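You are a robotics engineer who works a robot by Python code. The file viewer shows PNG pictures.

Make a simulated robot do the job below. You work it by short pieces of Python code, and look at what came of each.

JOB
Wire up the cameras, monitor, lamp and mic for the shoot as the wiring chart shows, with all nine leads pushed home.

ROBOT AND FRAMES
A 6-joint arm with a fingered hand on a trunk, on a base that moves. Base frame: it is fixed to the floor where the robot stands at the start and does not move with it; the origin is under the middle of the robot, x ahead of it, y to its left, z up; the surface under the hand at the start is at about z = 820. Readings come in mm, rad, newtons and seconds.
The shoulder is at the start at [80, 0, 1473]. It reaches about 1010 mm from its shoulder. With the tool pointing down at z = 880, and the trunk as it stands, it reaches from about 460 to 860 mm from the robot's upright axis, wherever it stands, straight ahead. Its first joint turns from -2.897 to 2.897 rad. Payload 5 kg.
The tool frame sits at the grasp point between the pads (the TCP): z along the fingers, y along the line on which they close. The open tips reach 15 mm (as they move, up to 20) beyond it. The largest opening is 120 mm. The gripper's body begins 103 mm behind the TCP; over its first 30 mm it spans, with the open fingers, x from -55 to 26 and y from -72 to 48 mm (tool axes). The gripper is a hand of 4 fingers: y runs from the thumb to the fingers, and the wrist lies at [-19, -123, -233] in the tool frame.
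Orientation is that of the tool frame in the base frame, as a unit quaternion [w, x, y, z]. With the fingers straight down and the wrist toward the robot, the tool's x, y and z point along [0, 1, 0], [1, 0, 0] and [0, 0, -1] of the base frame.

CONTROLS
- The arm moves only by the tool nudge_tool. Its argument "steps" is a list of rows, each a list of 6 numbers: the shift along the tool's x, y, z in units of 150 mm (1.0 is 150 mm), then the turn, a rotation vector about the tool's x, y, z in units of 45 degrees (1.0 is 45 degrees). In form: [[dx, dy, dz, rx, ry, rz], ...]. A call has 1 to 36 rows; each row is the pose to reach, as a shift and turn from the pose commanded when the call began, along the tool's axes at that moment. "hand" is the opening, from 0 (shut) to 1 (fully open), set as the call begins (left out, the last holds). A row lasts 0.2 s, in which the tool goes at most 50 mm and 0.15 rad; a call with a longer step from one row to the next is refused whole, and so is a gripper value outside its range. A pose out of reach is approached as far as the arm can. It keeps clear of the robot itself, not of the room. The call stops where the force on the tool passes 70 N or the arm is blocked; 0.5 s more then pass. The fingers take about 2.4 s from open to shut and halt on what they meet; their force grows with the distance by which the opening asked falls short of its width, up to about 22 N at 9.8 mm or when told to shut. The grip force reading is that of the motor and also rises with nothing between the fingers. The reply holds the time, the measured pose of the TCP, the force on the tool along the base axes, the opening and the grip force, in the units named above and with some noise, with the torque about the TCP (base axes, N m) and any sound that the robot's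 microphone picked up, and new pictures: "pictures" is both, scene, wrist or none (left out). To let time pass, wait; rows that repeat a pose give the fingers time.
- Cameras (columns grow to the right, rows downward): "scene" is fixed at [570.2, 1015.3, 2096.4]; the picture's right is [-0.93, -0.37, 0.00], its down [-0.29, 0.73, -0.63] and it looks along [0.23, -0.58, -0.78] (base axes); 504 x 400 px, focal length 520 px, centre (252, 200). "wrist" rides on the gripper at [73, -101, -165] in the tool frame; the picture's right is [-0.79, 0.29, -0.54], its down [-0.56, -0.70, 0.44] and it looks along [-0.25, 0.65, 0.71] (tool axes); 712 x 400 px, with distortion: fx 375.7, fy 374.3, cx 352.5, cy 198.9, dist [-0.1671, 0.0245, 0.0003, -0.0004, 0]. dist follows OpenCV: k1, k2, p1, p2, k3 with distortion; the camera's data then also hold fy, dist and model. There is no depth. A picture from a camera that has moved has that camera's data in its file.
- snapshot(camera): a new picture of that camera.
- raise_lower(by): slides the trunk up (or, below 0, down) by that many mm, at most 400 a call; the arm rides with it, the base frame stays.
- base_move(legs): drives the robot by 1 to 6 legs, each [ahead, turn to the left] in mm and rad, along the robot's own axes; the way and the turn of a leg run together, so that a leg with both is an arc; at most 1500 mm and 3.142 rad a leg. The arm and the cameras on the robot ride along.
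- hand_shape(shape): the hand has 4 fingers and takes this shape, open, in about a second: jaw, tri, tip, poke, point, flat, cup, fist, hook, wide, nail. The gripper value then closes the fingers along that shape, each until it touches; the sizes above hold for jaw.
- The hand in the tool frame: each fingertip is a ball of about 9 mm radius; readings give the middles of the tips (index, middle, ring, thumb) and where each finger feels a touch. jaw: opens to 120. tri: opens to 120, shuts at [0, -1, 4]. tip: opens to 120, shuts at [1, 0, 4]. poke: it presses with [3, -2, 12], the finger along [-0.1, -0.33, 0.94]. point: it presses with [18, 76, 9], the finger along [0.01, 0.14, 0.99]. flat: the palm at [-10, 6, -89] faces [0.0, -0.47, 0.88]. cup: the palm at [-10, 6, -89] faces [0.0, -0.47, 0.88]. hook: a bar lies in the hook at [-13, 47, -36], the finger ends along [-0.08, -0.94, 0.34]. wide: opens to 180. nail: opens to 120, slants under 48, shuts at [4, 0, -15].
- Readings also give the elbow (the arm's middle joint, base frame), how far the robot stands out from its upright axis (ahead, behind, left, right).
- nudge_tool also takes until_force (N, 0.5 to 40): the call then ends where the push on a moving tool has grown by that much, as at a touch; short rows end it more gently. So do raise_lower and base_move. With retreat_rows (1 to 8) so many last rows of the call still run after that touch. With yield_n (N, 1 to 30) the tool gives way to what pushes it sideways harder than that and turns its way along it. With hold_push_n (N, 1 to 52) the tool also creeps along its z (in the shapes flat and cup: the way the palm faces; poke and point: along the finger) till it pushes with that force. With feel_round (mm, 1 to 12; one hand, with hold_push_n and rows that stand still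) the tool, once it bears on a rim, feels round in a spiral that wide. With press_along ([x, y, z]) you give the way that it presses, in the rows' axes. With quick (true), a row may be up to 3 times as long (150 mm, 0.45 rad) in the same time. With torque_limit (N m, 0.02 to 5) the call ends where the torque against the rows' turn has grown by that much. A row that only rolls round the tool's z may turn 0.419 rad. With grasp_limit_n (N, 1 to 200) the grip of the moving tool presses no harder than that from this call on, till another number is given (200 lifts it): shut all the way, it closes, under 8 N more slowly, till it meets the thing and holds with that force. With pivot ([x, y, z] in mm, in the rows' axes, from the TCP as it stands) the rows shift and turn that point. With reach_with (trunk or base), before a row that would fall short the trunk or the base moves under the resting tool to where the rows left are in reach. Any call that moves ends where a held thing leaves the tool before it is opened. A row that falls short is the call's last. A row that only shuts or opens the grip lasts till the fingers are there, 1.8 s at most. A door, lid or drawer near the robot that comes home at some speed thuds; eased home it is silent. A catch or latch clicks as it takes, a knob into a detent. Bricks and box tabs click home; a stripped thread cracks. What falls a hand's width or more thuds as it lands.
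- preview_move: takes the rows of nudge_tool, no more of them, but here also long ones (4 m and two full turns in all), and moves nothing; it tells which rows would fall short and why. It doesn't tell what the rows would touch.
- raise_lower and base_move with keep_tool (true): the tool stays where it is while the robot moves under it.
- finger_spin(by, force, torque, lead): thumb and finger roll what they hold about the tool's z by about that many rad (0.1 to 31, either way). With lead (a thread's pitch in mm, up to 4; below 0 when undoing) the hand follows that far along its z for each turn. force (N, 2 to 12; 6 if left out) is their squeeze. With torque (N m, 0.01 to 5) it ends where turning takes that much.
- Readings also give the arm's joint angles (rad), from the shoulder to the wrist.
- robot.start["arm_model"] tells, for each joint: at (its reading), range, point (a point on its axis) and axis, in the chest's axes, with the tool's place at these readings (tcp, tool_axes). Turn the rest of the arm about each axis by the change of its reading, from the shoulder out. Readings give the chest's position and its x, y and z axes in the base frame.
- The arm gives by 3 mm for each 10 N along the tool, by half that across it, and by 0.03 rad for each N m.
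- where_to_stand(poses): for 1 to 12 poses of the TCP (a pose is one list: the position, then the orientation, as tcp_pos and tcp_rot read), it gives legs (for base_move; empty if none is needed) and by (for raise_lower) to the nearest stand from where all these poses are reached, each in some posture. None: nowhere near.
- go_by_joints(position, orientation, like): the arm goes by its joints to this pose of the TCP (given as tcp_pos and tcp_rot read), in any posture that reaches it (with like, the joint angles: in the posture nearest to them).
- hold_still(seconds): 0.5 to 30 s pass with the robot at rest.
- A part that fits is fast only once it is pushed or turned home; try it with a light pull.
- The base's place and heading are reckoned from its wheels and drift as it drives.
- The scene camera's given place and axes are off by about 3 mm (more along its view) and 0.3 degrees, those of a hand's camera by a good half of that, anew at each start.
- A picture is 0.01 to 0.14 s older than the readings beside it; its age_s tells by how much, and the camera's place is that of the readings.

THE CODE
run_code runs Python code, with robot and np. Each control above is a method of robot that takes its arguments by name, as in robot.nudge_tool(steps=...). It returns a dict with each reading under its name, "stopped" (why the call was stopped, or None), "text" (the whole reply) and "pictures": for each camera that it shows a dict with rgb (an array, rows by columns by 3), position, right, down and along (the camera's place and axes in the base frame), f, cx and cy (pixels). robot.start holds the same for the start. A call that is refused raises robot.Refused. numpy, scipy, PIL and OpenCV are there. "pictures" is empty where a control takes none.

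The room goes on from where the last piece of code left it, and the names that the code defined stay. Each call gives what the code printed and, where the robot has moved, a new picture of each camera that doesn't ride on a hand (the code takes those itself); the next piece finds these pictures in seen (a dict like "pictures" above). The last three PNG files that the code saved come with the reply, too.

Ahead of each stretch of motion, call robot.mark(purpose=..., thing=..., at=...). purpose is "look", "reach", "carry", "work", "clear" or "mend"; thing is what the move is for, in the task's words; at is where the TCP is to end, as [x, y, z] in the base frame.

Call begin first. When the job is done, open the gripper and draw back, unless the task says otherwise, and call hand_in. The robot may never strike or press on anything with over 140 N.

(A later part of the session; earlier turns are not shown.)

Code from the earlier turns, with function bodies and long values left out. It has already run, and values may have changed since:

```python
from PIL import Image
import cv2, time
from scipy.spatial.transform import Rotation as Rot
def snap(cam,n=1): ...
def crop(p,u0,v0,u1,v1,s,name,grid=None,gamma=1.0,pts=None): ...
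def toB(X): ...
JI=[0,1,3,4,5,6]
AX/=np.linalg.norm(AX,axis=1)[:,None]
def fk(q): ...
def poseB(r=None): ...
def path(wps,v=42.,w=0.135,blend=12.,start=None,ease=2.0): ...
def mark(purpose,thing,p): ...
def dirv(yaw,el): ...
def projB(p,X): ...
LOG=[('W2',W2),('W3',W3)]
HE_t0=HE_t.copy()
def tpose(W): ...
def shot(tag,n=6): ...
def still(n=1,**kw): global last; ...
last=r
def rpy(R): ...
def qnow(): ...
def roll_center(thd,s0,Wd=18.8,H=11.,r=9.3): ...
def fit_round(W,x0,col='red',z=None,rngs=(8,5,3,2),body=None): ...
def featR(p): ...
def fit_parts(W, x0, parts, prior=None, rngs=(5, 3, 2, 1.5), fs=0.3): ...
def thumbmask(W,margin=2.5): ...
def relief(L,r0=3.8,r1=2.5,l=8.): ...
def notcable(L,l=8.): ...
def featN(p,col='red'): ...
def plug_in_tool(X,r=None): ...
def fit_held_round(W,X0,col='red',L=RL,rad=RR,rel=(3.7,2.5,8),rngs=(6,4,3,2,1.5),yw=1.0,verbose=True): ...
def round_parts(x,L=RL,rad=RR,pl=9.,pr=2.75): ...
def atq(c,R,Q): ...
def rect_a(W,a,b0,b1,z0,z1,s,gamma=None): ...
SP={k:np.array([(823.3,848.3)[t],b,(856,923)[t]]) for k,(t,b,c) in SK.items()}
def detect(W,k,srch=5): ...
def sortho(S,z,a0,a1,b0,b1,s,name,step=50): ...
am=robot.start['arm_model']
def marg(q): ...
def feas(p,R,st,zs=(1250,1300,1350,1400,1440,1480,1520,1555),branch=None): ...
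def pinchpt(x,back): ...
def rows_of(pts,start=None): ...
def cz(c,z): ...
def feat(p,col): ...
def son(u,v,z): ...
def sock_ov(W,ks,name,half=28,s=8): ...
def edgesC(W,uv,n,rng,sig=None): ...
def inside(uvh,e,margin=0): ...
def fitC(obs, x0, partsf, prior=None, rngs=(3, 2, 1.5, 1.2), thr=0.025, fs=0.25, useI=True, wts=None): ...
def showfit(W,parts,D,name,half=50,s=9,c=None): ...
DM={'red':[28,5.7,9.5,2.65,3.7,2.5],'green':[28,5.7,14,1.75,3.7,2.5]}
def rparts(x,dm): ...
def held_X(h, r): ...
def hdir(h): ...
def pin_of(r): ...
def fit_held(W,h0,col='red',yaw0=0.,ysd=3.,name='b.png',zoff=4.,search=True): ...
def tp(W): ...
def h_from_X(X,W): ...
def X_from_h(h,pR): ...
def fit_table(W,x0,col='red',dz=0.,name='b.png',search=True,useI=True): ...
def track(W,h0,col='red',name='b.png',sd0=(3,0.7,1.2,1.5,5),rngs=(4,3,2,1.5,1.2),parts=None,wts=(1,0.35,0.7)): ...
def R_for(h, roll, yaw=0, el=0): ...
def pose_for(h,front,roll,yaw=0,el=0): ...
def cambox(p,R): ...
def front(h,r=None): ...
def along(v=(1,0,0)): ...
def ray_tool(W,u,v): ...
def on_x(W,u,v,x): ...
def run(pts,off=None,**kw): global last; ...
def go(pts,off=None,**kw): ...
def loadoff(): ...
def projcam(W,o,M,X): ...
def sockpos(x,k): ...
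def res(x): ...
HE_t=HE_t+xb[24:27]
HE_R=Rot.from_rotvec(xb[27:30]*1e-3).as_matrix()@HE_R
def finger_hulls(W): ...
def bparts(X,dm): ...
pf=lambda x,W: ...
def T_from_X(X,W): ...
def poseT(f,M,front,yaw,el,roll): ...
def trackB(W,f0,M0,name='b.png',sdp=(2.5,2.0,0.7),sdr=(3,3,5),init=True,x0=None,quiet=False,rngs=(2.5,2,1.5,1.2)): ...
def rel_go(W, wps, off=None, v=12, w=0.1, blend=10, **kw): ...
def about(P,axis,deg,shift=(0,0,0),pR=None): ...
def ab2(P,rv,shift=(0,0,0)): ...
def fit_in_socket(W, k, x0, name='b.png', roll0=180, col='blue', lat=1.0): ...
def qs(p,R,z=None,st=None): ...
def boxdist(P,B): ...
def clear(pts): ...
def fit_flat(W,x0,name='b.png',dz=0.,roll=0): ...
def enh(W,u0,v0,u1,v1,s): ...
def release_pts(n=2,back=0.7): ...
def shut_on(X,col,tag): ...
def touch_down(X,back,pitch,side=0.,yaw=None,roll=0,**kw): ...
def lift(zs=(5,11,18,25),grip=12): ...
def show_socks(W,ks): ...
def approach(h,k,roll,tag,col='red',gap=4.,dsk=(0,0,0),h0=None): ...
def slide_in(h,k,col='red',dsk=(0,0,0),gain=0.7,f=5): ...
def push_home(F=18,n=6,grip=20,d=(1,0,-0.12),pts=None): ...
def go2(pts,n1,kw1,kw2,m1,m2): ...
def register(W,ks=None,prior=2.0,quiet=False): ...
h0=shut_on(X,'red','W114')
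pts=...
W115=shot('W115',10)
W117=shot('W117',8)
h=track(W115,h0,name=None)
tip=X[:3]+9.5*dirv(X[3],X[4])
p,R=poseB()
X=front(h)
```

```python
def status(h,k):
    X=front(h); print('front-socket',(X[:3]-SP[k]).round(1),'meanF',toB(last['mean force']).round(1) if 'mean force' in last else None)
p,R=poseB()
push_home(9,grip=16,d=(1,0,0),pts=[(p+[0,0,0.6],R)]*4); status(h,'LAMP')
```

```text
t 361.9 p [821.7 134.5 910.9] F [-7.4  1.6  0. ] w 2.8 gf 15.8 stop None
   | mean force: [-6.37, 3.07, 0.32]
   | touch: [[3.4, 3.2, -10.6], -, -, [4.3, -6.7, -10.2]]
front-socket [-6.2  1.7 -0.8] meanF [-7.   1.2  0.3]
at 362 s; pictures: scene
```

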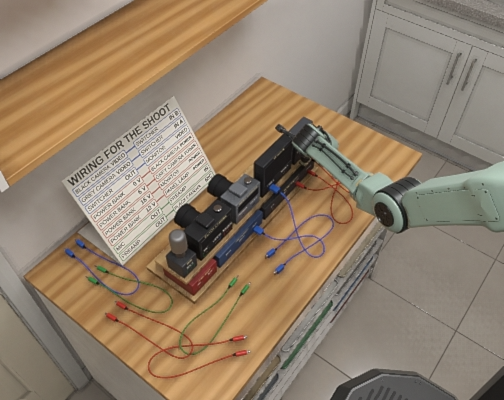

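```python
r=still(3,hand=0,grasp_limit_n=18,hold_push_n=18,feel_round=3.5,press_along=along()); status(h,'LAMP')
W118=shot('W118',8); crop(W118,290,215,410,305,9,'a.png',gamma=0.6,grid=10); S=snap('scene',16); crop(S,285,125,335,175,16,'b.png',grid=10,gamma=0.7);
```

```text
t 378.4 p [824.4 135.9 907.8] F [-3.3  0.   0.3] w 1.8 gf 17.5 stop None
   | mean force: [-4.69, 1.54, 0.4]
   | touch: [[3.9, 2.3, -10.0], -, -, [2.0, -6.9, -8.3]]
   | the tool went since the first touch: [2.0, 1.6, -2.3]
front-socket [-3.4  3.1 -3.9] meanF [-4.9  0.2  0.4]
at 378 s; pictures: scene, a.png, b.png
```

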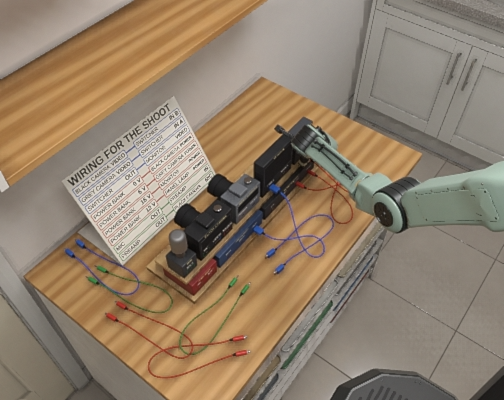

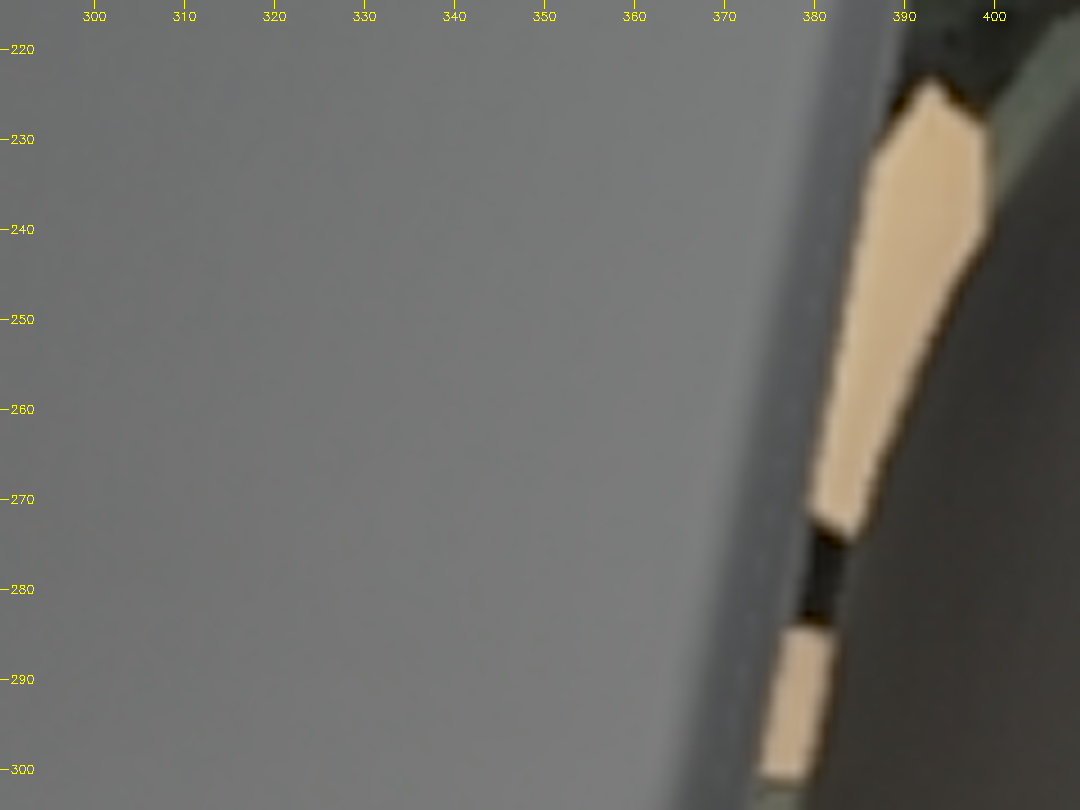

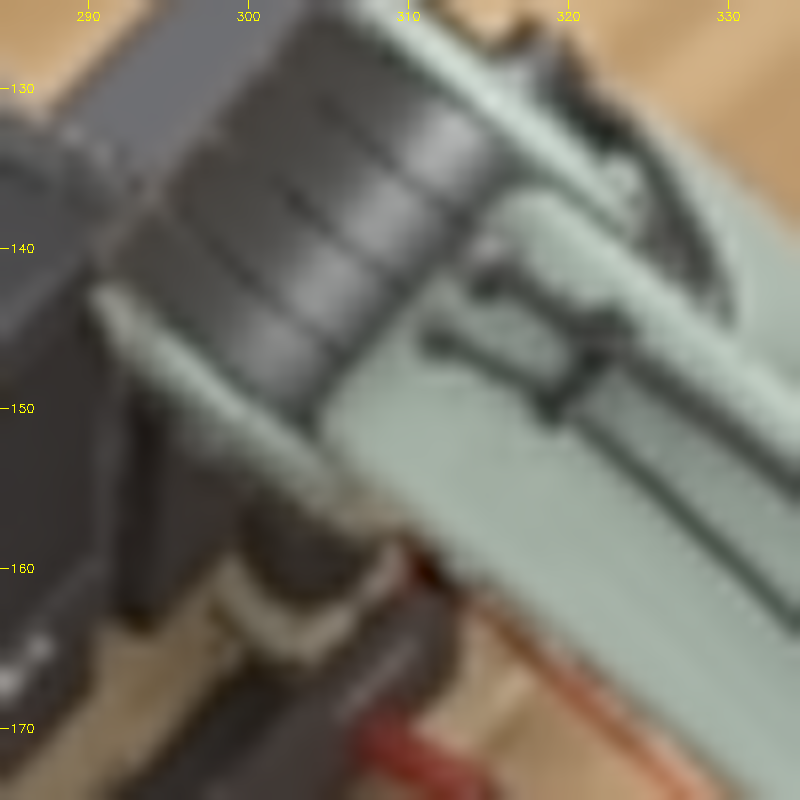

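```python
mark('mend','red lead plug: back off from lamp power to see it',poseB()[0]+[-24,-2,3])
p,R=poseB()
go(path([(p+[-8,0,0],R),(p+[-24,-2,3],R)],v=12,blend=8),off=loadoff())
W119=shot('W119',10); hh=h.copy(); hh[:3]+=[-2,0,2]; h=track(W119,hh,sd0=(3,0.7,2,2.5,10)); crop(W119,200,180,420,320,5,'a.png',grid=20,gamma=0.6,pts=projB(W119,SP['LAMP'][None])); print(last['fingertips'])
```

```text
t 379.4 p [799.3 134.2 910.8] F [-0.1 -0.2 -0.6] w 1.7 gf 17.7 stop None
   | touch: [[3.5, 3.5, -10.4], -, -, [2.3, -6.9, -9.2]]
held [18.3 -4.  -5.4 -4.1 12.5] res 0.12 | back 16.0 axis-pin [-1.6 -0.6  7. ] | bench [816.2 136.6 920.2  -1.4   0.6]
[[4.4, 8.1, -14.8], [-11.5, -3.0, -69.8], [-33.3, -5.0, -78.0], [4.2, -14.2, -16.9]]
at 379 s; pictures: scene, b.png, a.png
```

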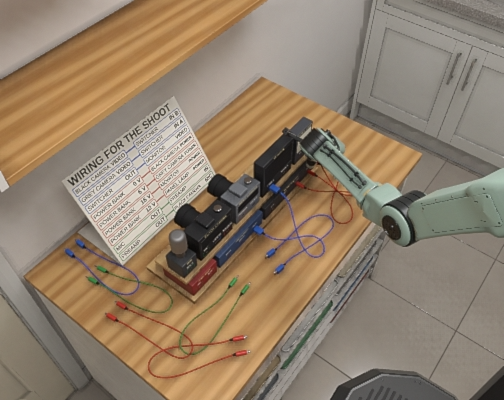

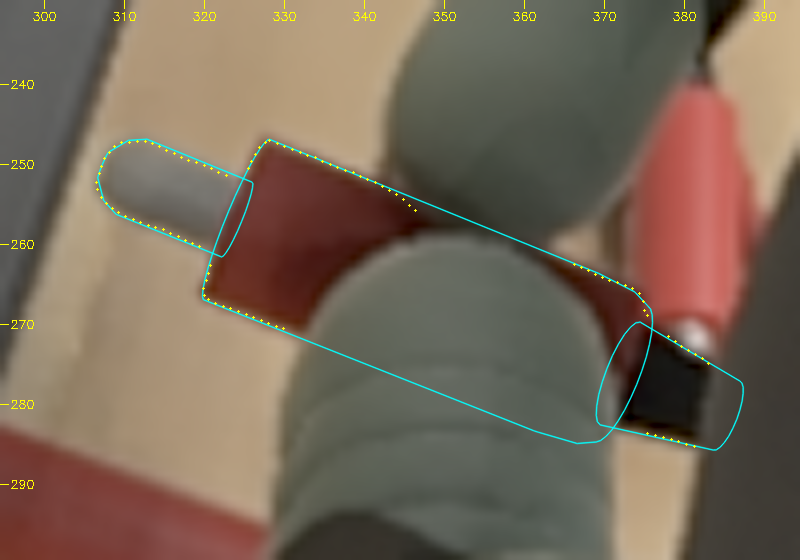

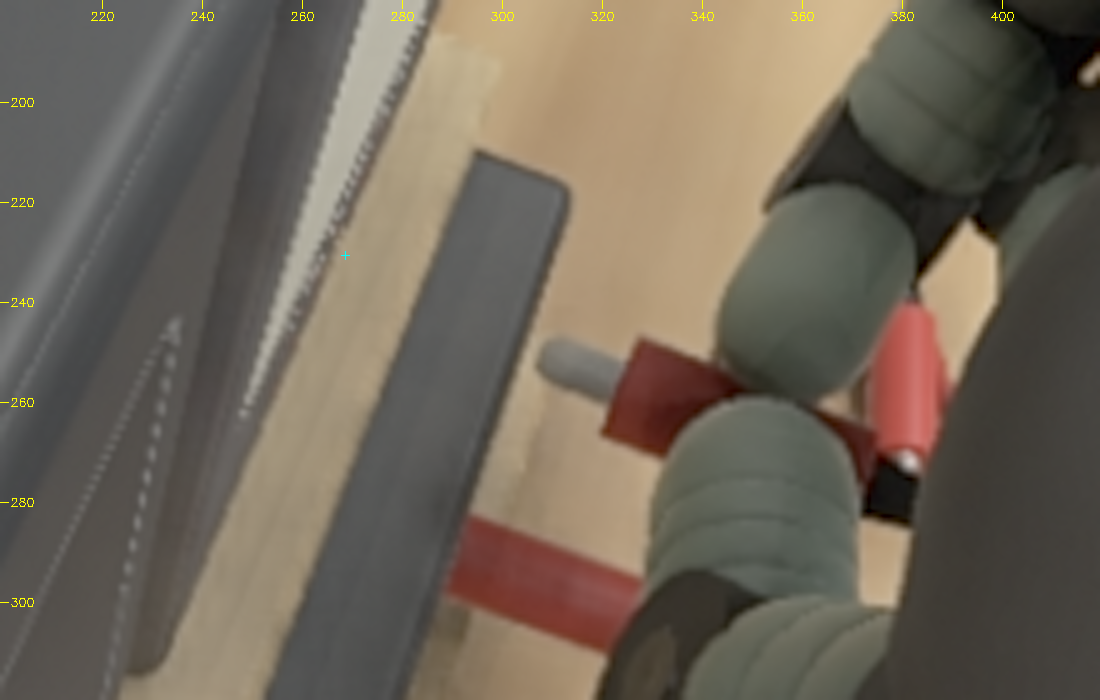

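```python
mark('work','red lead plug into lamp power',pose_for(h,SP['LAMP'],0)[0])
sk=SP['LAMP']+[2.3,1,1]
pw,Rw=tp(W119); p,R=poseB(); q,Q=pose_for(h,sk,0); dq=q-pw; Q=Q@Rw.T@R
pts=[(p+dq-[s,0,0],Q) for s in(26,21,17,13.5,11,8.5,6,3.5,1,-1)]
go(pts,until_force=5); status(h,'LAMP')
```

```text
t 381.9 p [824.6 133.  917.7] F [-2.4  1.4  0.5] w 1.7 gf 17.6 stop stopped in row 9: the force on the tool changed by as much as was asked; the commanded pose now lies on the row's line, as far along as the tool got
   | touch: [[3.3, 3.5, -10.6], -, -, [2.2, -6.8, -7.4]]
   | stopped in row 9: the force on the tool changed by as much as was asked; the commanded pose now lies on the row's line, as far along as the tool got
front-socket [-6.6 -0.   3.2] meanF None
at 382 s; pictures: scene
```

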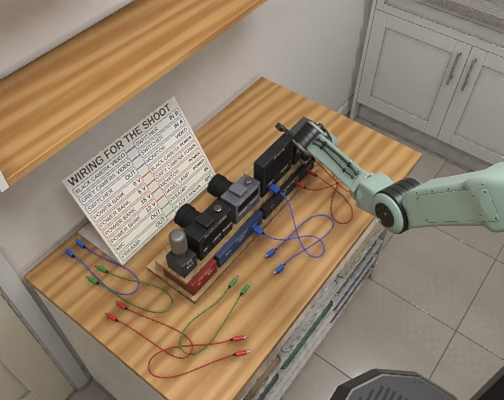

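```python
def hop(h,k,aim=(1,1),f=5,gain=1.0,extra=(0,0)):
    X=front(h); e=(SP[k][1:]+np.array(aim)-X[1:3])*gain+np.array(extra); p,R=poseB()
    go([(p+[-1.0,e[0]/2,e[1]/2],R),(p+[-0.8,e[0],e[1]],R)]+[(p+[s,e[0],e[1]],R) for s in(1,3,5,7,9)],until_force=f); print('shift',e.round(1)); status(h,k)
hop(h,'LAMP')
```

```text
t 383.4 p [822.3 134.3 913.5] F [-0.2  0.4  0. ] w 1.6 gf 17.9 stop stopped in row 5: the force on the tool changed by as much as was asked; the commanded pose now lies on the row's line, as far along as the tool got
   | touch: [[2.8, 3.1, -8.8], -, -, [1.0, -6.9, -8.3]]
   | stopped in row 5: the force on the tool changed by as much as was asked; the commanded pose now lies on the row's line, as far along as the tool got
shift [ 1.  -2.2]
front-socket [-8.9  1.3 -1. ] meanF None
at 383 s; pictures: scene
```

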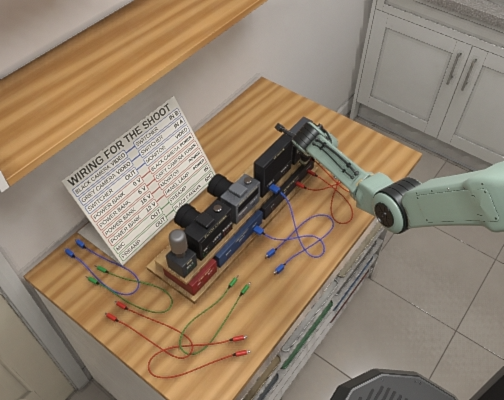

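```python
W120=shot('W120',6)
p,R=poseB()
go([(p+[-0.3,0.2,1.3],R),(p+[0,0.4,2.6],R),(p+[0.8,0.4,2.6],R)]); status(h,'LAMP')
W121=shot('W121',6)
r=still(7,hold_push_n=7,yield_n=1,press_along=along()); status(h,'LAMP'); print(rpy(poseB()[1]).round(1))
W122=shot('W122',6)
Image.fromarray(np.vstack([np.hstack([crop(W,250,100,450,330,3,None,gamma=0.6,grid=20) for W in(W120,W121,W122)])])).save('a.png')
```

```text
t 384.1 p [824.4 135.1 916.4] F [-3.   1.   0.7] w 1.6 gf 17.9 stop None
   | touch: [[2.2, 3.3, -9.2], -, -, [1.7, -6.7, -7.5]]
front-socket [-6.7  2.1  1.9] meanF None
t 385.7 p [824.5 133.9 916. ] F [-6.9 -0.4  1.5] w 2.1 gf 18.5 stop None
   | mean force: [-5.07, 1.08, 0.8]
   | touch: [[0.2, 3.0, -8.6], -, -, [0.4, -8.2, -7.8]]
front-socket [-6.7  0.8  1.5] meanF [-5.2 -0.3  0.8]
[-4.3 12.4 -0. ]
at 386 s; pictures: scene, a.png
```

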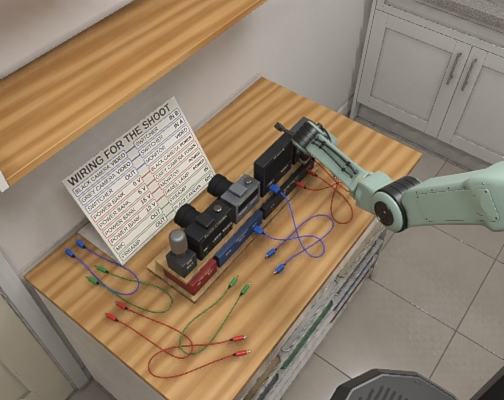

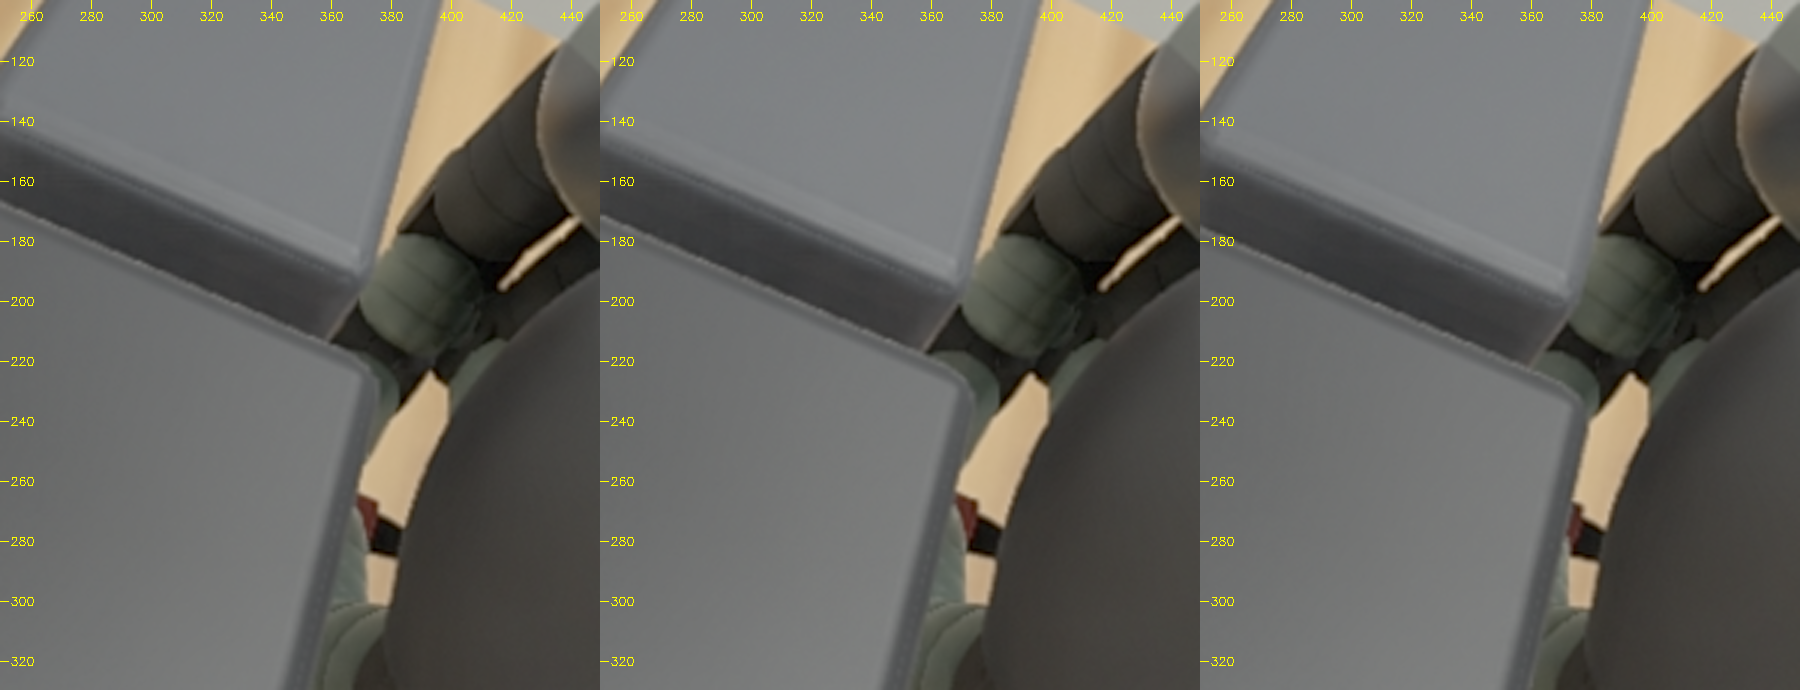

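```python
rows=[]
for t,W in LOG:
    if 'chest position' not in W['r'] or t.endswith('b'): continue
    r=W['r']; pt,Rt=tpose(W); g=W['given'][0]-Rt@HE_t0 if 'HE_t0' in globals() else None
    q=np.array(r['joint angles'])[JI]; pf_,Rf,_,_=fk(q); ax=np.array(r['chest axes']).T; pk=np.array(r['chest position'])+ax@pf_
    rows.append((t,toB(g-pt),toB(pk-pt),r['clock']))
G=np.array([r[1] for r in rows]); K=np.array([r[2] for r in rows])
print('given-tcp mean',G.mean(0).round(2),'sd',G.std(0).round(2)); print('fk-tcp mean',K.mean(0).round(2),'sd',K.std(0).round(2))
for r in rows[-16:]: print(r[0],r[1].round(1),r[2].round(1))
for t,W in LOG[-12:]: print(t,W['r']['joint angles'],W['r']['chest position'],W['r']['chest axes'][2])
```

```text
Traceback (most recent call last):
  File "code191", line 6, in <module>
    q=np.array(r['joint angles'])[JI]; pf_,Rf,_,_=fk(q); ax=np.array(r['chest axes']).T; pk=np.array(r['chest position'])+ax@pf_
                                                  ~~^^^
  File "code4", line 22, in fk
    ps.append(R@PT[i]+t); axs.append(R@AX[i])
              ~^~~~~~
ValueError: matmul: Input operand 1 does not have enough dimensions (has 0, gufunc core with signature (n?,k),(k,m?)->(n?,m?) requires 1)
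at 386 s; pictures: none, as the robot has not moved
```

```python
PTIP=np.array([0.5,-0.8,4.2]); print(np.shape(AX))
PT=np.array(am['point'])[JI] if len(AX)==6 else np.array(am['point'])
print(fk(np.array(am['at'])[JI])[0],am['tcp'])
rows=[]
for t,W in LOG:
    if 'chest position' not in W['r'] or t.endswith('b'): continue
    r=W['r']; pt,Rt=tpose(W); g=W['given'][0]-Rt@HE_t0
    q=np.array(r['joint angles'])[JI]; pf_,Rf,_,_=fk(q); ax=np.array(r['chest axes']).T; pk=np.array(r['chest position'])+ax@pf_
    rows.append((t,toB(g-pt),toB(pk-pt),r['clock']))
G=np.array([r[1] for r in rows]); K=np.array([r[2] for r in rows])
print('given-tcp mean',G.mean(0).round(2),'sd',G.std(0).round(2)); print('fk-tcp mean',K.mean(0).round(2),'sd',K.std(0).round(2))
for r in rows[-16:]: print(r[0],r[1].round(1),r[2].round(1))
for t,W in LOG[-10:]: print(t,W['r']['joint angles'],W['r']['chest position'],W['r']['chest axes'][2])
```

```text
(6, 3)
[ 684.6 -342.3 -284.6] [684.6, -342.3, -284.6]
given-tcp mean [-0.08  1.14 -0.72] sd [0.89 1.03 0.95]
fk-tcp mean [-0.08  0.21  0.12] sd [1.04 0.87 0.83]
W107 [-0.3  1.  -0.1] [0.2 0.1 0.1]
W108 [-0.5  0.6 -2.8] [-0.4 -0.2 -1.5]
W109 [-1.1  0.5 -2.2] [-1.6  0.6  0.2]
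W110 [-0.3  2.  -1. ] [ 0.2  2.  -0.5]
W111 [-0.2  1.5 -0.3] [-0.1  1.2  0.3]
W112 [-0.4  0.5 -1.5] [-1.1  1.3 -0.8]
W113 [ 0.7 -0.1 -0.9] [-0.5  2.7 -0.4]
W114 [1.9 1.4 0.2] [1.4 1.6 0.5]
W115 [-1.   1.9 -1.4] [3.  0.5 0.7]
W116 [1.1 1.5 0.2] [ 1.3 -0.   1.5]
W117 [-0.2  2.1 -2. ] [ 1.3  1.1 -0.2]
W118 [-1.2  1.2 -0.2] [-0.6  0.3  1.6]
W119 [-0.8  0.7 -1.9] [-0.3 -0.4  0.8]
W120 [ 0.2  1.9 -0.1] [0.6 0.9 0.4]
W121 [-0.9  0.9 -1.1] [-0.   0.9  0.7]
W122 [ 0.2  1.8 -0.2] [ 0.2  0.4 -0.1]
W113 [0.752, -0.182, 0.0, 1.628, 0.564, -0.981, -0.517] [271.2, 411.6, 1550.4] [0.0, 0.0, 1.0]
W114 [0.766, -0.147, 0.0, 1.494, 0.639, -0.904, -0.651] [271.0, 411.7, 1550.4] [-0.0001, 0.0001, 1.0]
W115 [0.436, 0.428, 0.0, 1.075, -0.614, -1.138, 1.555] [271.1, 411.4, 1550.4] [0.0, -0.0001, 1.0]
W116 [0.424, 0.515, 0.0, 0.927, -0.628, -1.115, 1.553] [271.0, 411.4, 1550.4] [-0.0001, -0.0001, 1.0]
W117 [0.424, 0.534, 0.0, 0.894, -0.632, -1.101, 1.564] [270.9, 411.5, 1550.3] [-0.0002, 0.0, 1.0]
W118 [0.415, 0.543, 0.0, 0.871, -0.639, -1.098, 1.581] [270.7, 411.6, 1551.4] [-0.0002, -0.0002, 1.0]
W119 [0.435, 0.461, 0.0, 1.019, -0.614, -1.138, 1.52] [270.6, 411.1, 1550.6] [0.0003, -0.0001, 1.0]
W120 [0.421, 0.538, 0.0, 0.899, -0.623, -1.108, 1.531] [270.1, 412.0, 1550.4] [-0.0002, 0.0, 1.0]
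W121 [0.419, 0.538, 0.0, 0.908, -0.621, -1.115, 1.527] [270.3, 412.1, 1550.5] [0.0, 0.0, 1.0]
W122 [0.419, 0.546, 0.0, 0.89, -0.625, -1.112, 1.534] [269.4, 411.5, 1550.3] [-0.001, 0.0002, 1.0]
at 386 s; pictures: none, as the robot has not moved
```

```python
LW=dict(LOG)
for t in('W115','W116','W117','W118','W119','W120','W121','W122'):
    W=LW[t]; print(t,toB(W['position']).round(1),rpy(tp(W)[1]).round(2))
ims=[crop(LW[t],130,0,460,400,1.5,None,gamma=0.6,grid=50) for t in('W115','W119','W116','W122')]
Image.fromarray(np.hstack(ims)).save('a.png')
```

```text
W115 [ 831.3  236.2 1096.4] [-7.21 15.61  0.11]
W116 [ 857.3  236.6 1089.5] [-5.45 13.19  0.01]
W117 [ 862.7  233.6 1091.4] [-5.45 13.23  0.04]
W118 [ 867.8  238.3 1087.9] [-5.56 13.04  0.05]
W119 [ 842.2  236.7 1090.9] [-5.48 13.16  0.04]
W120 [ 864.7  237.7 1093.2] [-4.07 12.48  0.02]
W121 [ 867.4  238.3 1096.1] [-4.06 12.32  0.07]
W122 [ 867.5  237.2 1095.6] [-4.25 12.39  0.01]
at 386 s; pictures: a.png
```

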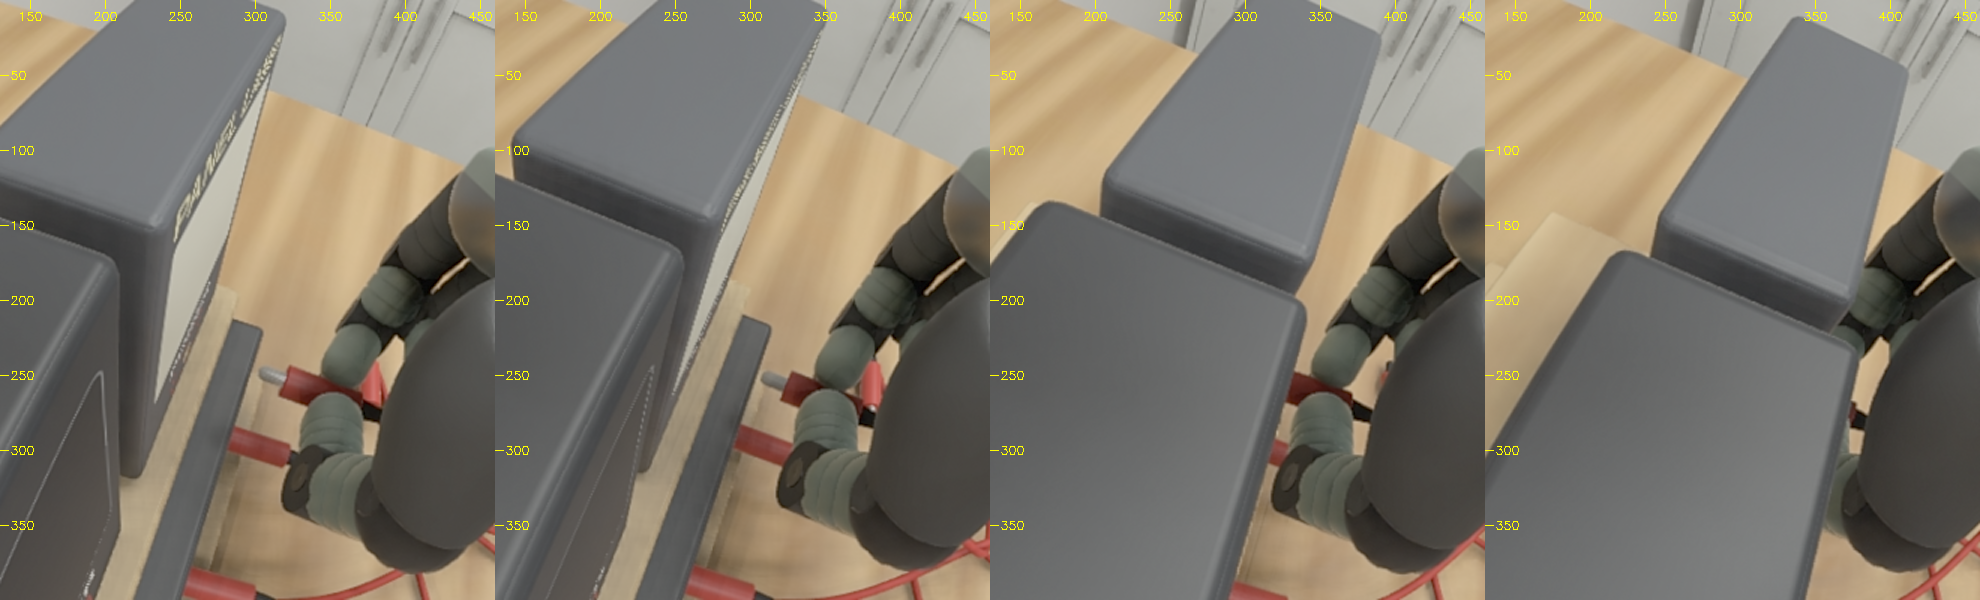

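```python
BOX={'base':[812,960,84,692,820.2,835,1.5],'bank':[823.3,900,92,352,835,887,3],'sw':[823.6,900,360,565,835,887,3],'pre':[823.9,900,577,683,835,887,3],
'shelf':[837,960,90,686,893,905,1.5],'mon':[848.3,876,195,343,905,1035,3],'lamp':[848.1,876,96,182,905,1025,3],'gcam':[848.5,900,357,465,905,985,3],'bcam':[848.8,900,478,620,905,990,3],'mic':[848.9,890,632,682,905,955,3]}
BOX={k:np.array(v,float) for k,v in BOX.items()}
_dirs=np.array([[np.cos(t),np.sin(t),0] for t in np.linspace(0,np.pi/2,5)]+[[np.cos(t),0,np.sin(t)] for t in np.linspace(0,np.pi/2,5)[1:]]+[[0,np.cos(t),np.sin(t)] for t in np.linspace(0,np.pi/2,5)[1:-1]]+[[.577,.577,.577]])
def box_edges(B,o,step=2.5):
    # silhouette samples of a rounded box seen from o: returns (axis, signs, position along, normal angle); pts via edge_pts
    out=[]
    for ax in range(3):
        i,j=[k for k in range(3) if k!=ax]; L0,L1=B[2*ax]+B[6],B[2*ax+1]-B[6]
        for si in(0,1):
            for sj in(0,1):
                vi=(o[i]-B[2*i+si])*(2*si-1)>0; vj=(o[j]-B[2*j+sj])*(2*sj-1)>0
                if vi==vj: continue
                n=max(2,int((L1-L0)/step))
                out+=[(ax,i,j,si,sj,t,1 if vi else 0) for t in(np.arange(n)+.5)/n]
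    return np.array(out)
def edge_pts(B,o,E):
    ax,i,j,si,sj=[E[:,k].astype(int) for k in range(5)]; t=E[:,5]; r=B[6]; N=np.arange(len(E)); P=np.zeros((len(E),3))
    P[N,ax]=(B[2*ax]+r)*(1-t)+(B[2*ax+1]-r)*t
    ci=B[2*i+si]-(2*si-1)*r; cj=B[2*j+sj]-(2*sj-1)*r
    vi=(o[i]-ci)*(2*si-1); vj=(o[j]-cj)*(2*sj-1); d=np.hypot(vi,vj); a0=np.arctan2(vj,vi); da=np.arccos(np.clip(r/d,-1,1))
    an=np.where(E[:,6]==1,a0+da,a0-da); P[N,i]=ci+(2*si-1)*r*np.cos(an); P[N,j]=cj+(2*sj-1)*r*np.sin(an)
    T=np.zeros((len(E),3)); T[N,ax]=1; return P,T
def hit(o,P,B,shrink=0.8):
    lo=B[0:6:2]+shrink; hi=B[1:6:2]-shrink; d=P-o; d=np.where(np.abs(d)<1e-9,1e-9,d); t1=(lo-o)/d; t2=(hi-o)/d
    tn=np.minimum(t1,t2).max(1); tf=np.maximum(t1,t2).min(1); return (tn<tf)&(tn<1)&(tf>0)
HM=np.array([[285,400],[285,225],[335,215],[372,150],[420,108],[455,85],[500,88],[600,125],[712,180],[712,400]],float)
def in_hand(uv):
    from matplotlib.path import Path
    return Path(HM).contains_points(uv)
def in_hand(uv):
    m=np.zeros((400,712),np.uint8); cv2.fillPoly(m,[HM.astype(np.int32)],1); u=np.clip(uv.round().astype(int),0,[711,399]); return m[u[:,1],u[:,0]]>0
def campose(W,n=np.zeros(6)):
    p,R=tp(W); R=Rot.from_rotvec(n[3:]*1e-3).as_matrix()@R; return p+n[:3]+R@HE_t,R@HE_R
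def pcam(W,o,M,X):
    c=(X-o)@M; z=np.maximum(c[:,2],1e-3); x=c[:,0]/z; y=c[:,1]/z; r2=x*x+y*y; k1,k2,p1,p2,_=W['dist']; f=1+k1*r2+k2*r2*r2
    return np.c_[W['f']*(x*f+2*p1*x*y+p2*(r2+2*x*x))+W['cx'],W['fy']*(y*f+p1*(r2+2*y*y)+2*p2*x*y)+W['cy']],c
def vis_edges(W,n=np.zeros(6),boxes=None,step=2.5):
    o,M=campose(W,n); out=[]
    for k in(boxes or BOX):
        B=BOX[k]; E=box_edges(B,o,step)
        if not len(E): continue
        P,T=edge_pts(B,o,E); uv,c=pcam(W,o,M,P)
        m_=(c[:,2]>25)&(c[:,0]**2+c[:,1]**2<1.7*c[:,2]**2)&(uv[:,0]>6)&(uv[:,0]<705)&(uv[:,1]>6)&(uv[:,1]<393)&~in_hand(uv)
        for k2,B2 in BOX.items():
            if k2!=k: m_&=~hit(o,P,B2,-1.0 if False else 0.6)
        if m_.sum()==0: continue
        E,P,T,uv,c=E[m_],P[m_],T[m_],uv[m_],c[m_]; t=pcam(W,o,M,P+0.5*T)[0]-uv; L=np.linalg.norm(t,axis=1); t/=L[:,None]
        out.append((k,E,uv,np.c_[t[:,1],-t[:,0]],np.linalg.norm(c,axis=1),L*2*step))
    return out
def draw_edges(W,n=np.zeros(6),s=2,D=None):
    im=crop(W,0,0,712,400,s,None,gamma=0.65)
    for k,E,uv,nn,dist,L in vis_edges(W,n):
        for u,v in uv: cv2.circle(im,(int((u+.5)*s),int((v+.5)*s)),1,(0,255,255),-1)
    return im
Image.fromarray(np.vstack([draw_edges(LW['W69']),draw_edges(LW['W115'])])).save('a.png')
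Image.fromarray(np.vstack([draw_edges(LW['W93']),draw_edges(LW['W102'])])).save('b.png')
```

```text
code194:33: RuntimeWarning: invalid value encountered in cast
  m=np.zeros((400,712),np.uint8); cv2.fillPoly(m,[HM.astype(np.int32)],1); u=np.clip(uv.round().astype(int),0,[711,399]); return m[u[:,1],u[:,0]]>0
at 386 s; pictures: a.png, b.png
```

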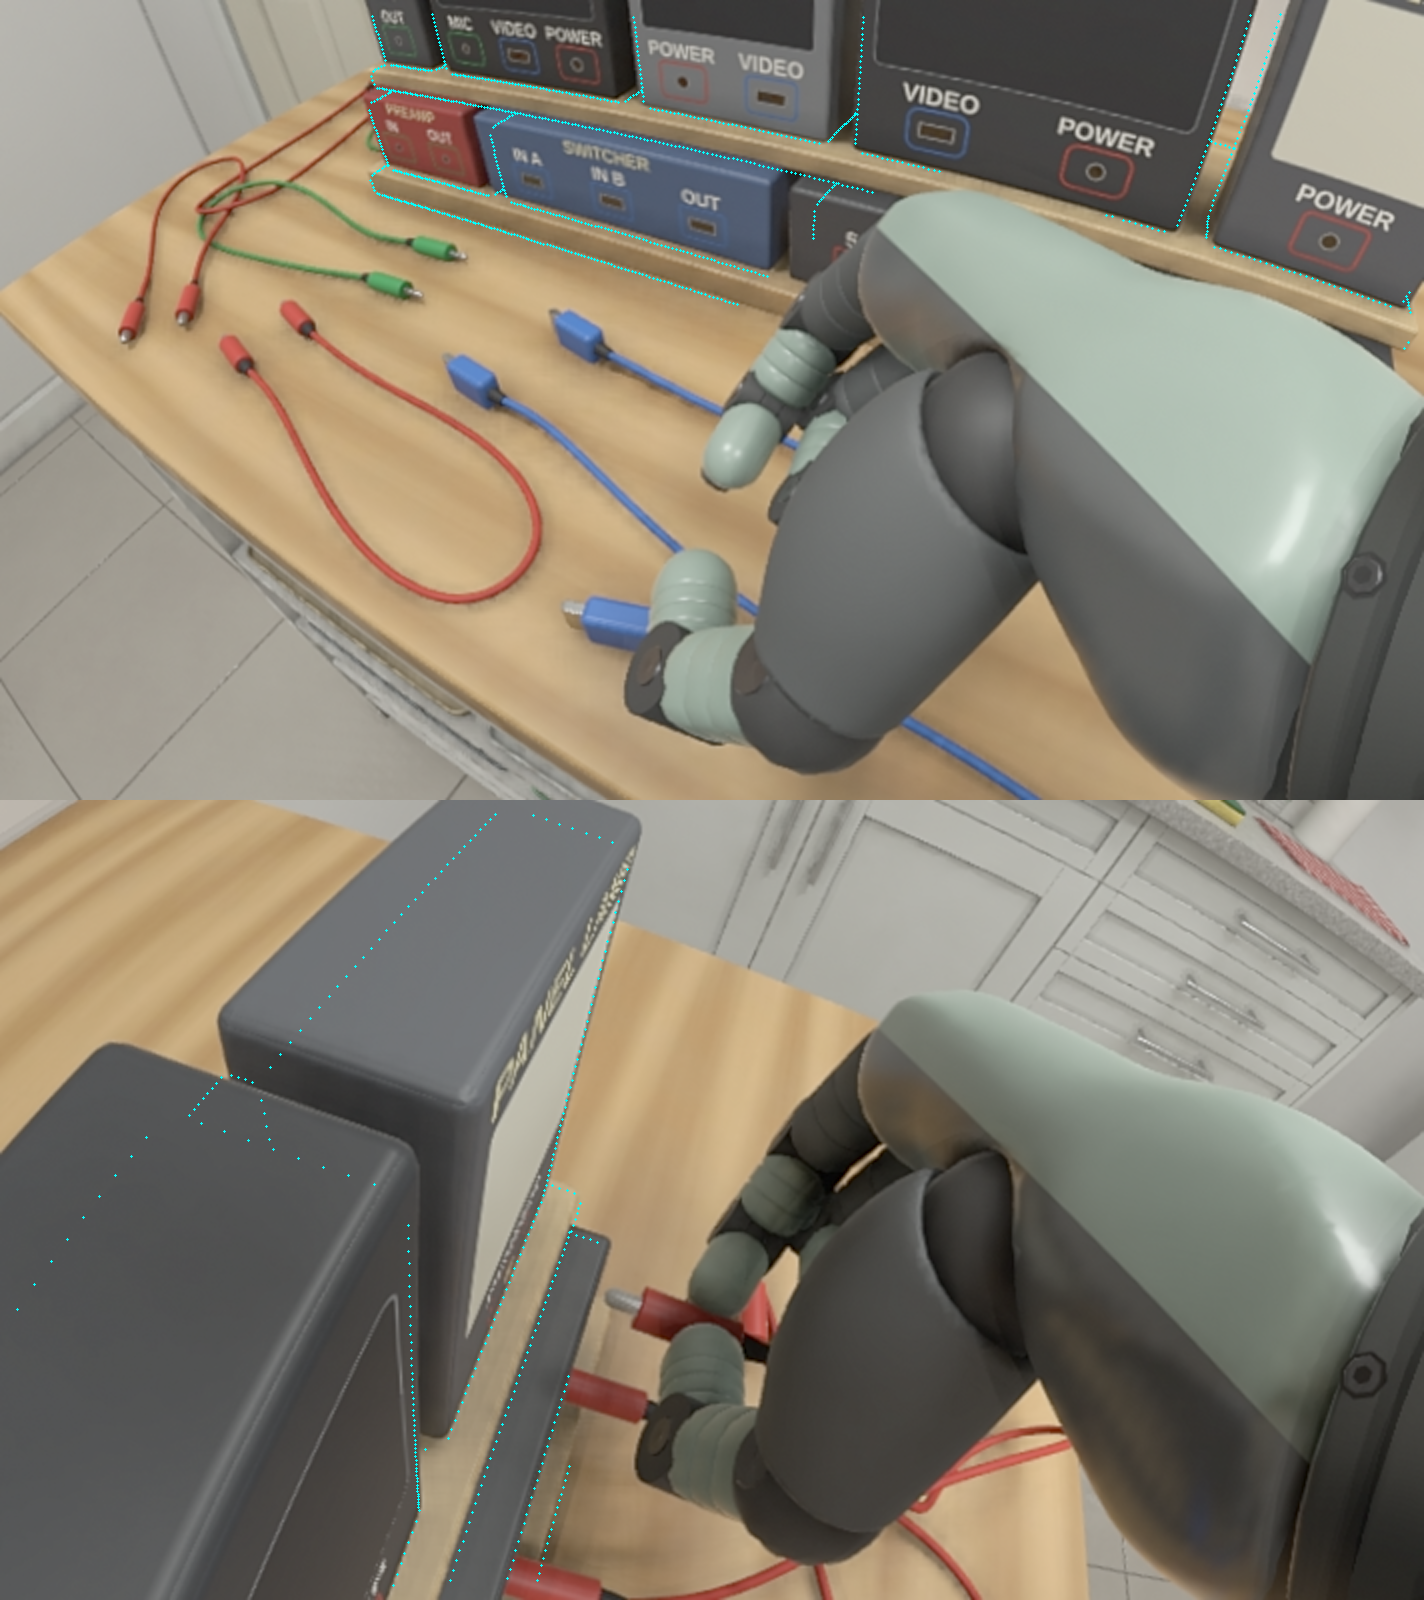

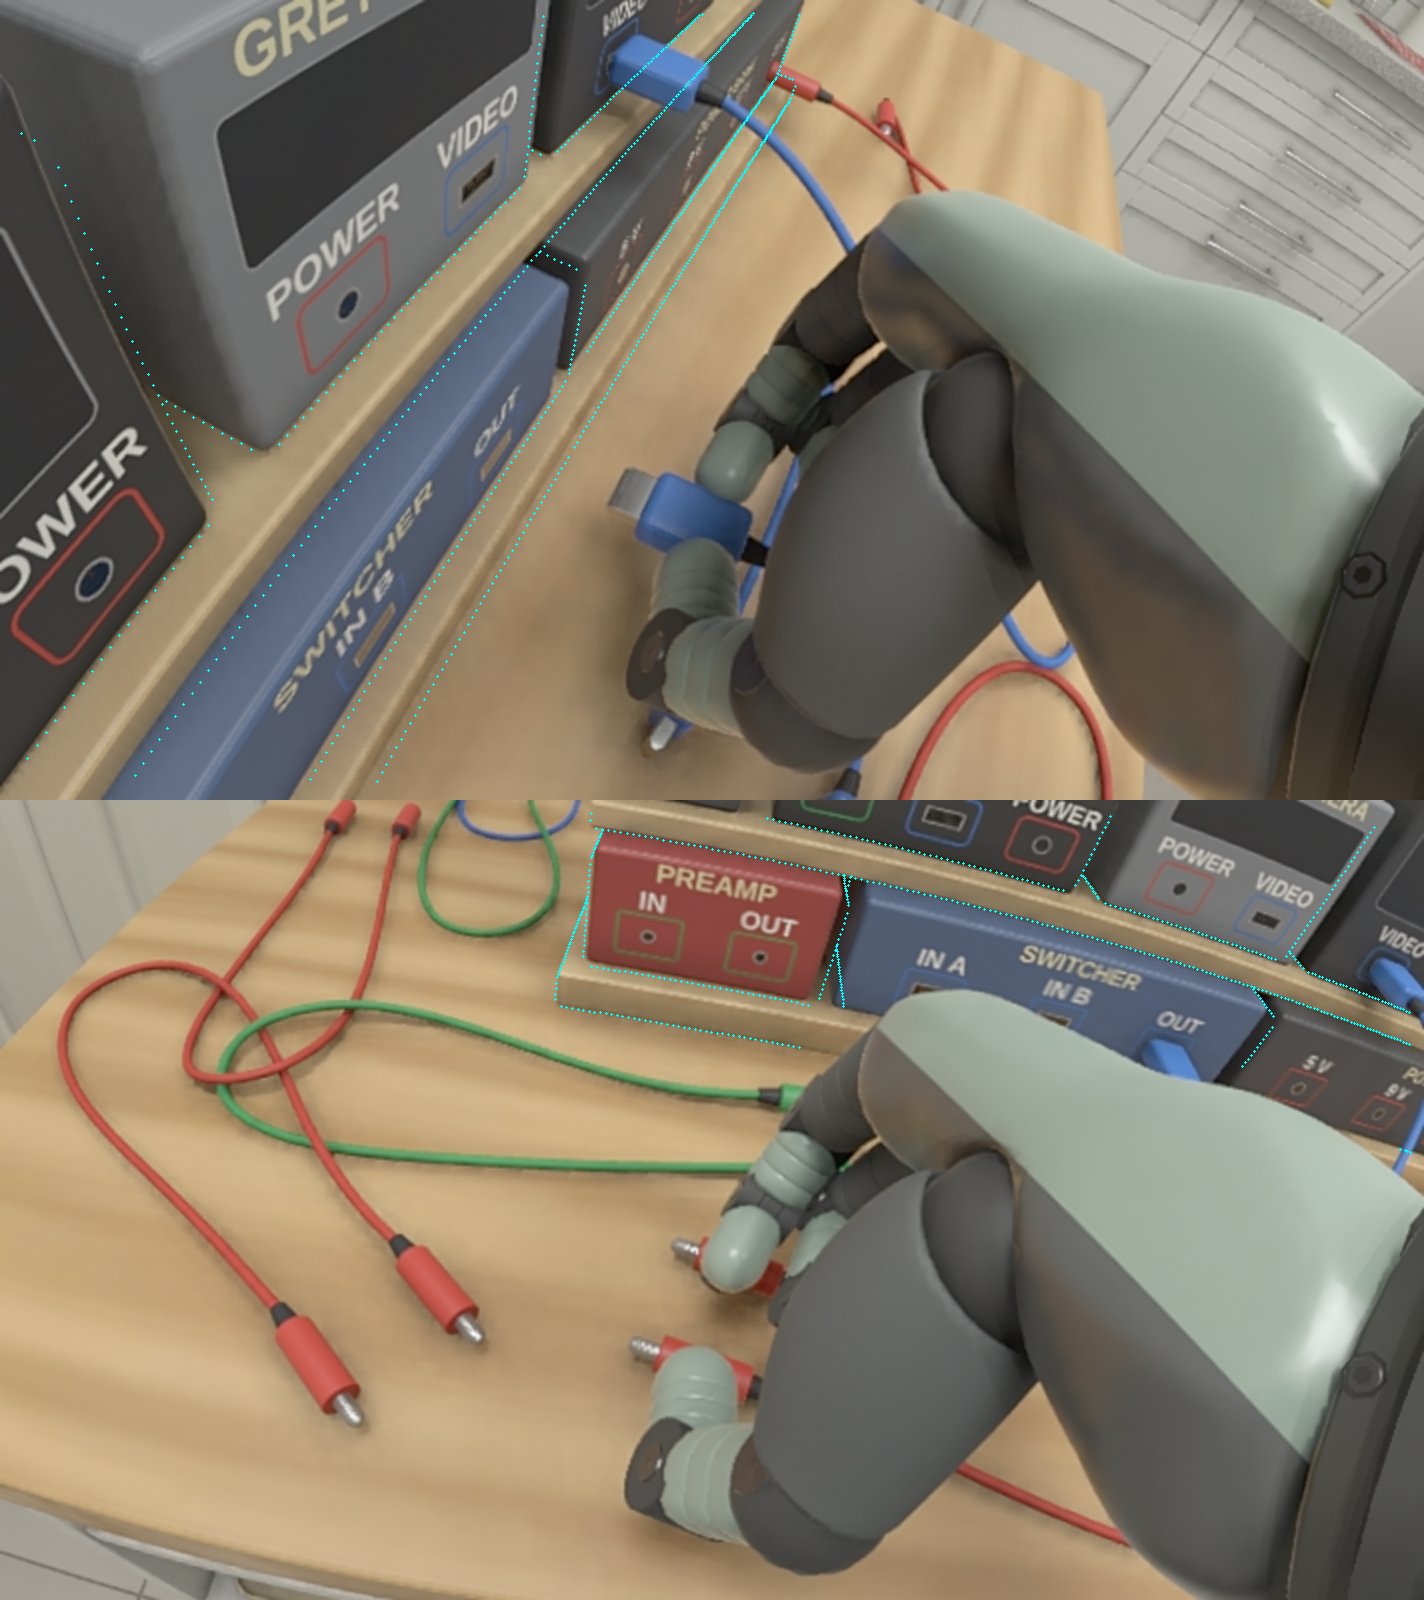

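```python
print(BOX)
print({k:np.round(v,1) for k,v in SP.items()})
print(DM)
print(h)
W=shot('cur')
print(W.keys())
print([k for k,_ in LOG][-20:])
from PIL import Image
im=Image.fromarray(np.clip(W['rgb'],0,255).astype(np.uint8)).resize((1424,800),Image.LANCZOS); im.save('a.png')
import dis
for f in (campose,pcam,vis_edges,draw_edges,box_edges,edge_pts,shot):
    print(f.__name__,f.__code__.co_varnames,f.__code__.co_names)
```

```text
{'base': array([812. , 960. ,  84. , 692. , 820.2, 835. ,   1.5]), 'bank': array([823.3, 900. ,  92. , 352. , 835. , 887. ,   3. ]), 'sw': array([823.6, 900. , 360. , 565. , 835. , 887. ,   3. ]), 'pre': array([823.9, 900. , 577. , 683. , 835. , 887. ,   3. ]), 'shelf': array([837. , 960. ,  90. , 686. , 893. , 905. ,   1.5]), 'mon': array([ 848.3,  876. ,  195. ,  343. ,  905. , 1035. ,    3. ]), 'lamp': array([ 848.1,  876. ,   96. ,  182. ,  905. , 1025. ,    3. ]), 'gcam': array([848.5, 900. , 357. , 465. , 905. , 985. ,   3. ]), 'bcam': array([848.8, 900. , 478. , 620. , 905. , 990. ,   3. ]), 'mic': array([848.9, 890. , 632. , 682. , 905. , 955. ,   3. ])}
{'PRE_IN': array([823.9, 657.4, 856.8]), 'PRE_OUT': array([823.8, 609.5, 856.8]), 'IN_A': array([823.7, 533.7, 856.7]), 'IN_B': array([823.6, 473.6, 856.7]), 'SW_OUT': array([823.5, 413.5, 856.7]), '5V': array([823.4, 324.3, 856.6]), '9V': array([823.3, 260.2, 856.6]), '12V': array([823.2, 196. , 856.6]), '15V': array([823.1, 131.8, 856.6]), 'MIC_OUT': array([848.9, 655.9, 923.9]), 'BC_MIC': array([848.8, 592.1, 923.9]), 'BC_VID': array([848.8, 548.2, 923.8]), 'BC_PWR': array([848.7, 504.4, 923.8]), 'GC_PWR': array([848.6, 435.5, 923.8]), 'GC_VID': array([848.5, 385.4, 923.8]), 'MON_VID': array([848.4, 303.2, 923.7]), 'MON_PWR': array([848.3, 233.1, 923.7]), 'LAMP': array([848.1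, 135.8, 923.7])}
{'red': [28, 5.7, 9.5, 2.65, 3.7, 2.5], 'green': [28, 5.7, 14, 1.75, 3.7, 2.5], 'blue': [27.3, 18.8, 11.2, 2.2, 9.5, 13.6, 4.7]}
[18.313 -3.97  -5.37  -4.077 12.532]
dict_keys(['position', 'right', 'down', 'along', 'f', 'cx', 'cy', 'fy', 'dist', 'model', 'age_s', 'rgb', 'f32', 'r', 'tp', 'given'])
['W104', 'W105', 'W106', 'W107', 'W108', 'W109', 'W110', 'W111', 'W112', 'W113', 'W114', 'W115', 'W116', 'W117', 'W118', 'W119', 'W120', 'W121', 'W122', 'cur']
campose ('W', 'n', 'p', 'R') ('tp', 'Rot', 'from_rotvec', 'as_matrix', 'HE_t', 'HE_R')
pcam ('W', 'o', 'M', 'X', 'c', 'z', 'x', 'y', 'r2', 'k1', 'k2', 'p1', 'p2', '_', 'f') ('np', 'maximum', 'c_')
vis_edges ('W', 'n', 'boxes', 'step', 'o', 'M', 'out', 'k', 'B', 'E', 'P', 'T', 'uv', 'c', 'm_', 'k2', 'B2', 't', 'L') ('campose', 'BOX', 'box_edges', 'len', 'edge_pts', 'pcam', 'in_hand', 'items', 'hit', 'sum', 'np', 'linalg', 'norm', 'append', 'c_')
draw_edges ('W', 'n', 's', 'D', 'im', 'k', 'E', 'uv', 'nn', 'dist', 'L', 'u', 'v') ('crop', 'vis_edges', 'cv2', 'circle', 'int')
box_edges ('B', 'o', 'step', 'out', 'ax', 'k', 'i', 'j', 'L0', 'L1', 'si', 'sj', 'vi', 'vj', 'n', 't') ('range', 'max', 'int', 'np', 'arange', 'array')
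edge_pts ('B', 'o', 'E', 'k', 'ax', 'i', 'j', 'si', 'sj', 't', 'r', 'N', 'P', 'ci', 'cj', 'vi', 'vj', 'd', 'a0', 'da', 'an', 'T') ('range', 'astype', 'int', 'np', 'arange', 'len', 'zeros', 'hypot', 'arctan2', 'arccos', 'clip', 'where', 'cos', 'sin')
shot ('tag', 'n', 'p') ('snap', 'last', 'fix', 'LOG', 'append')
at 386 s; pictures: a.png
```

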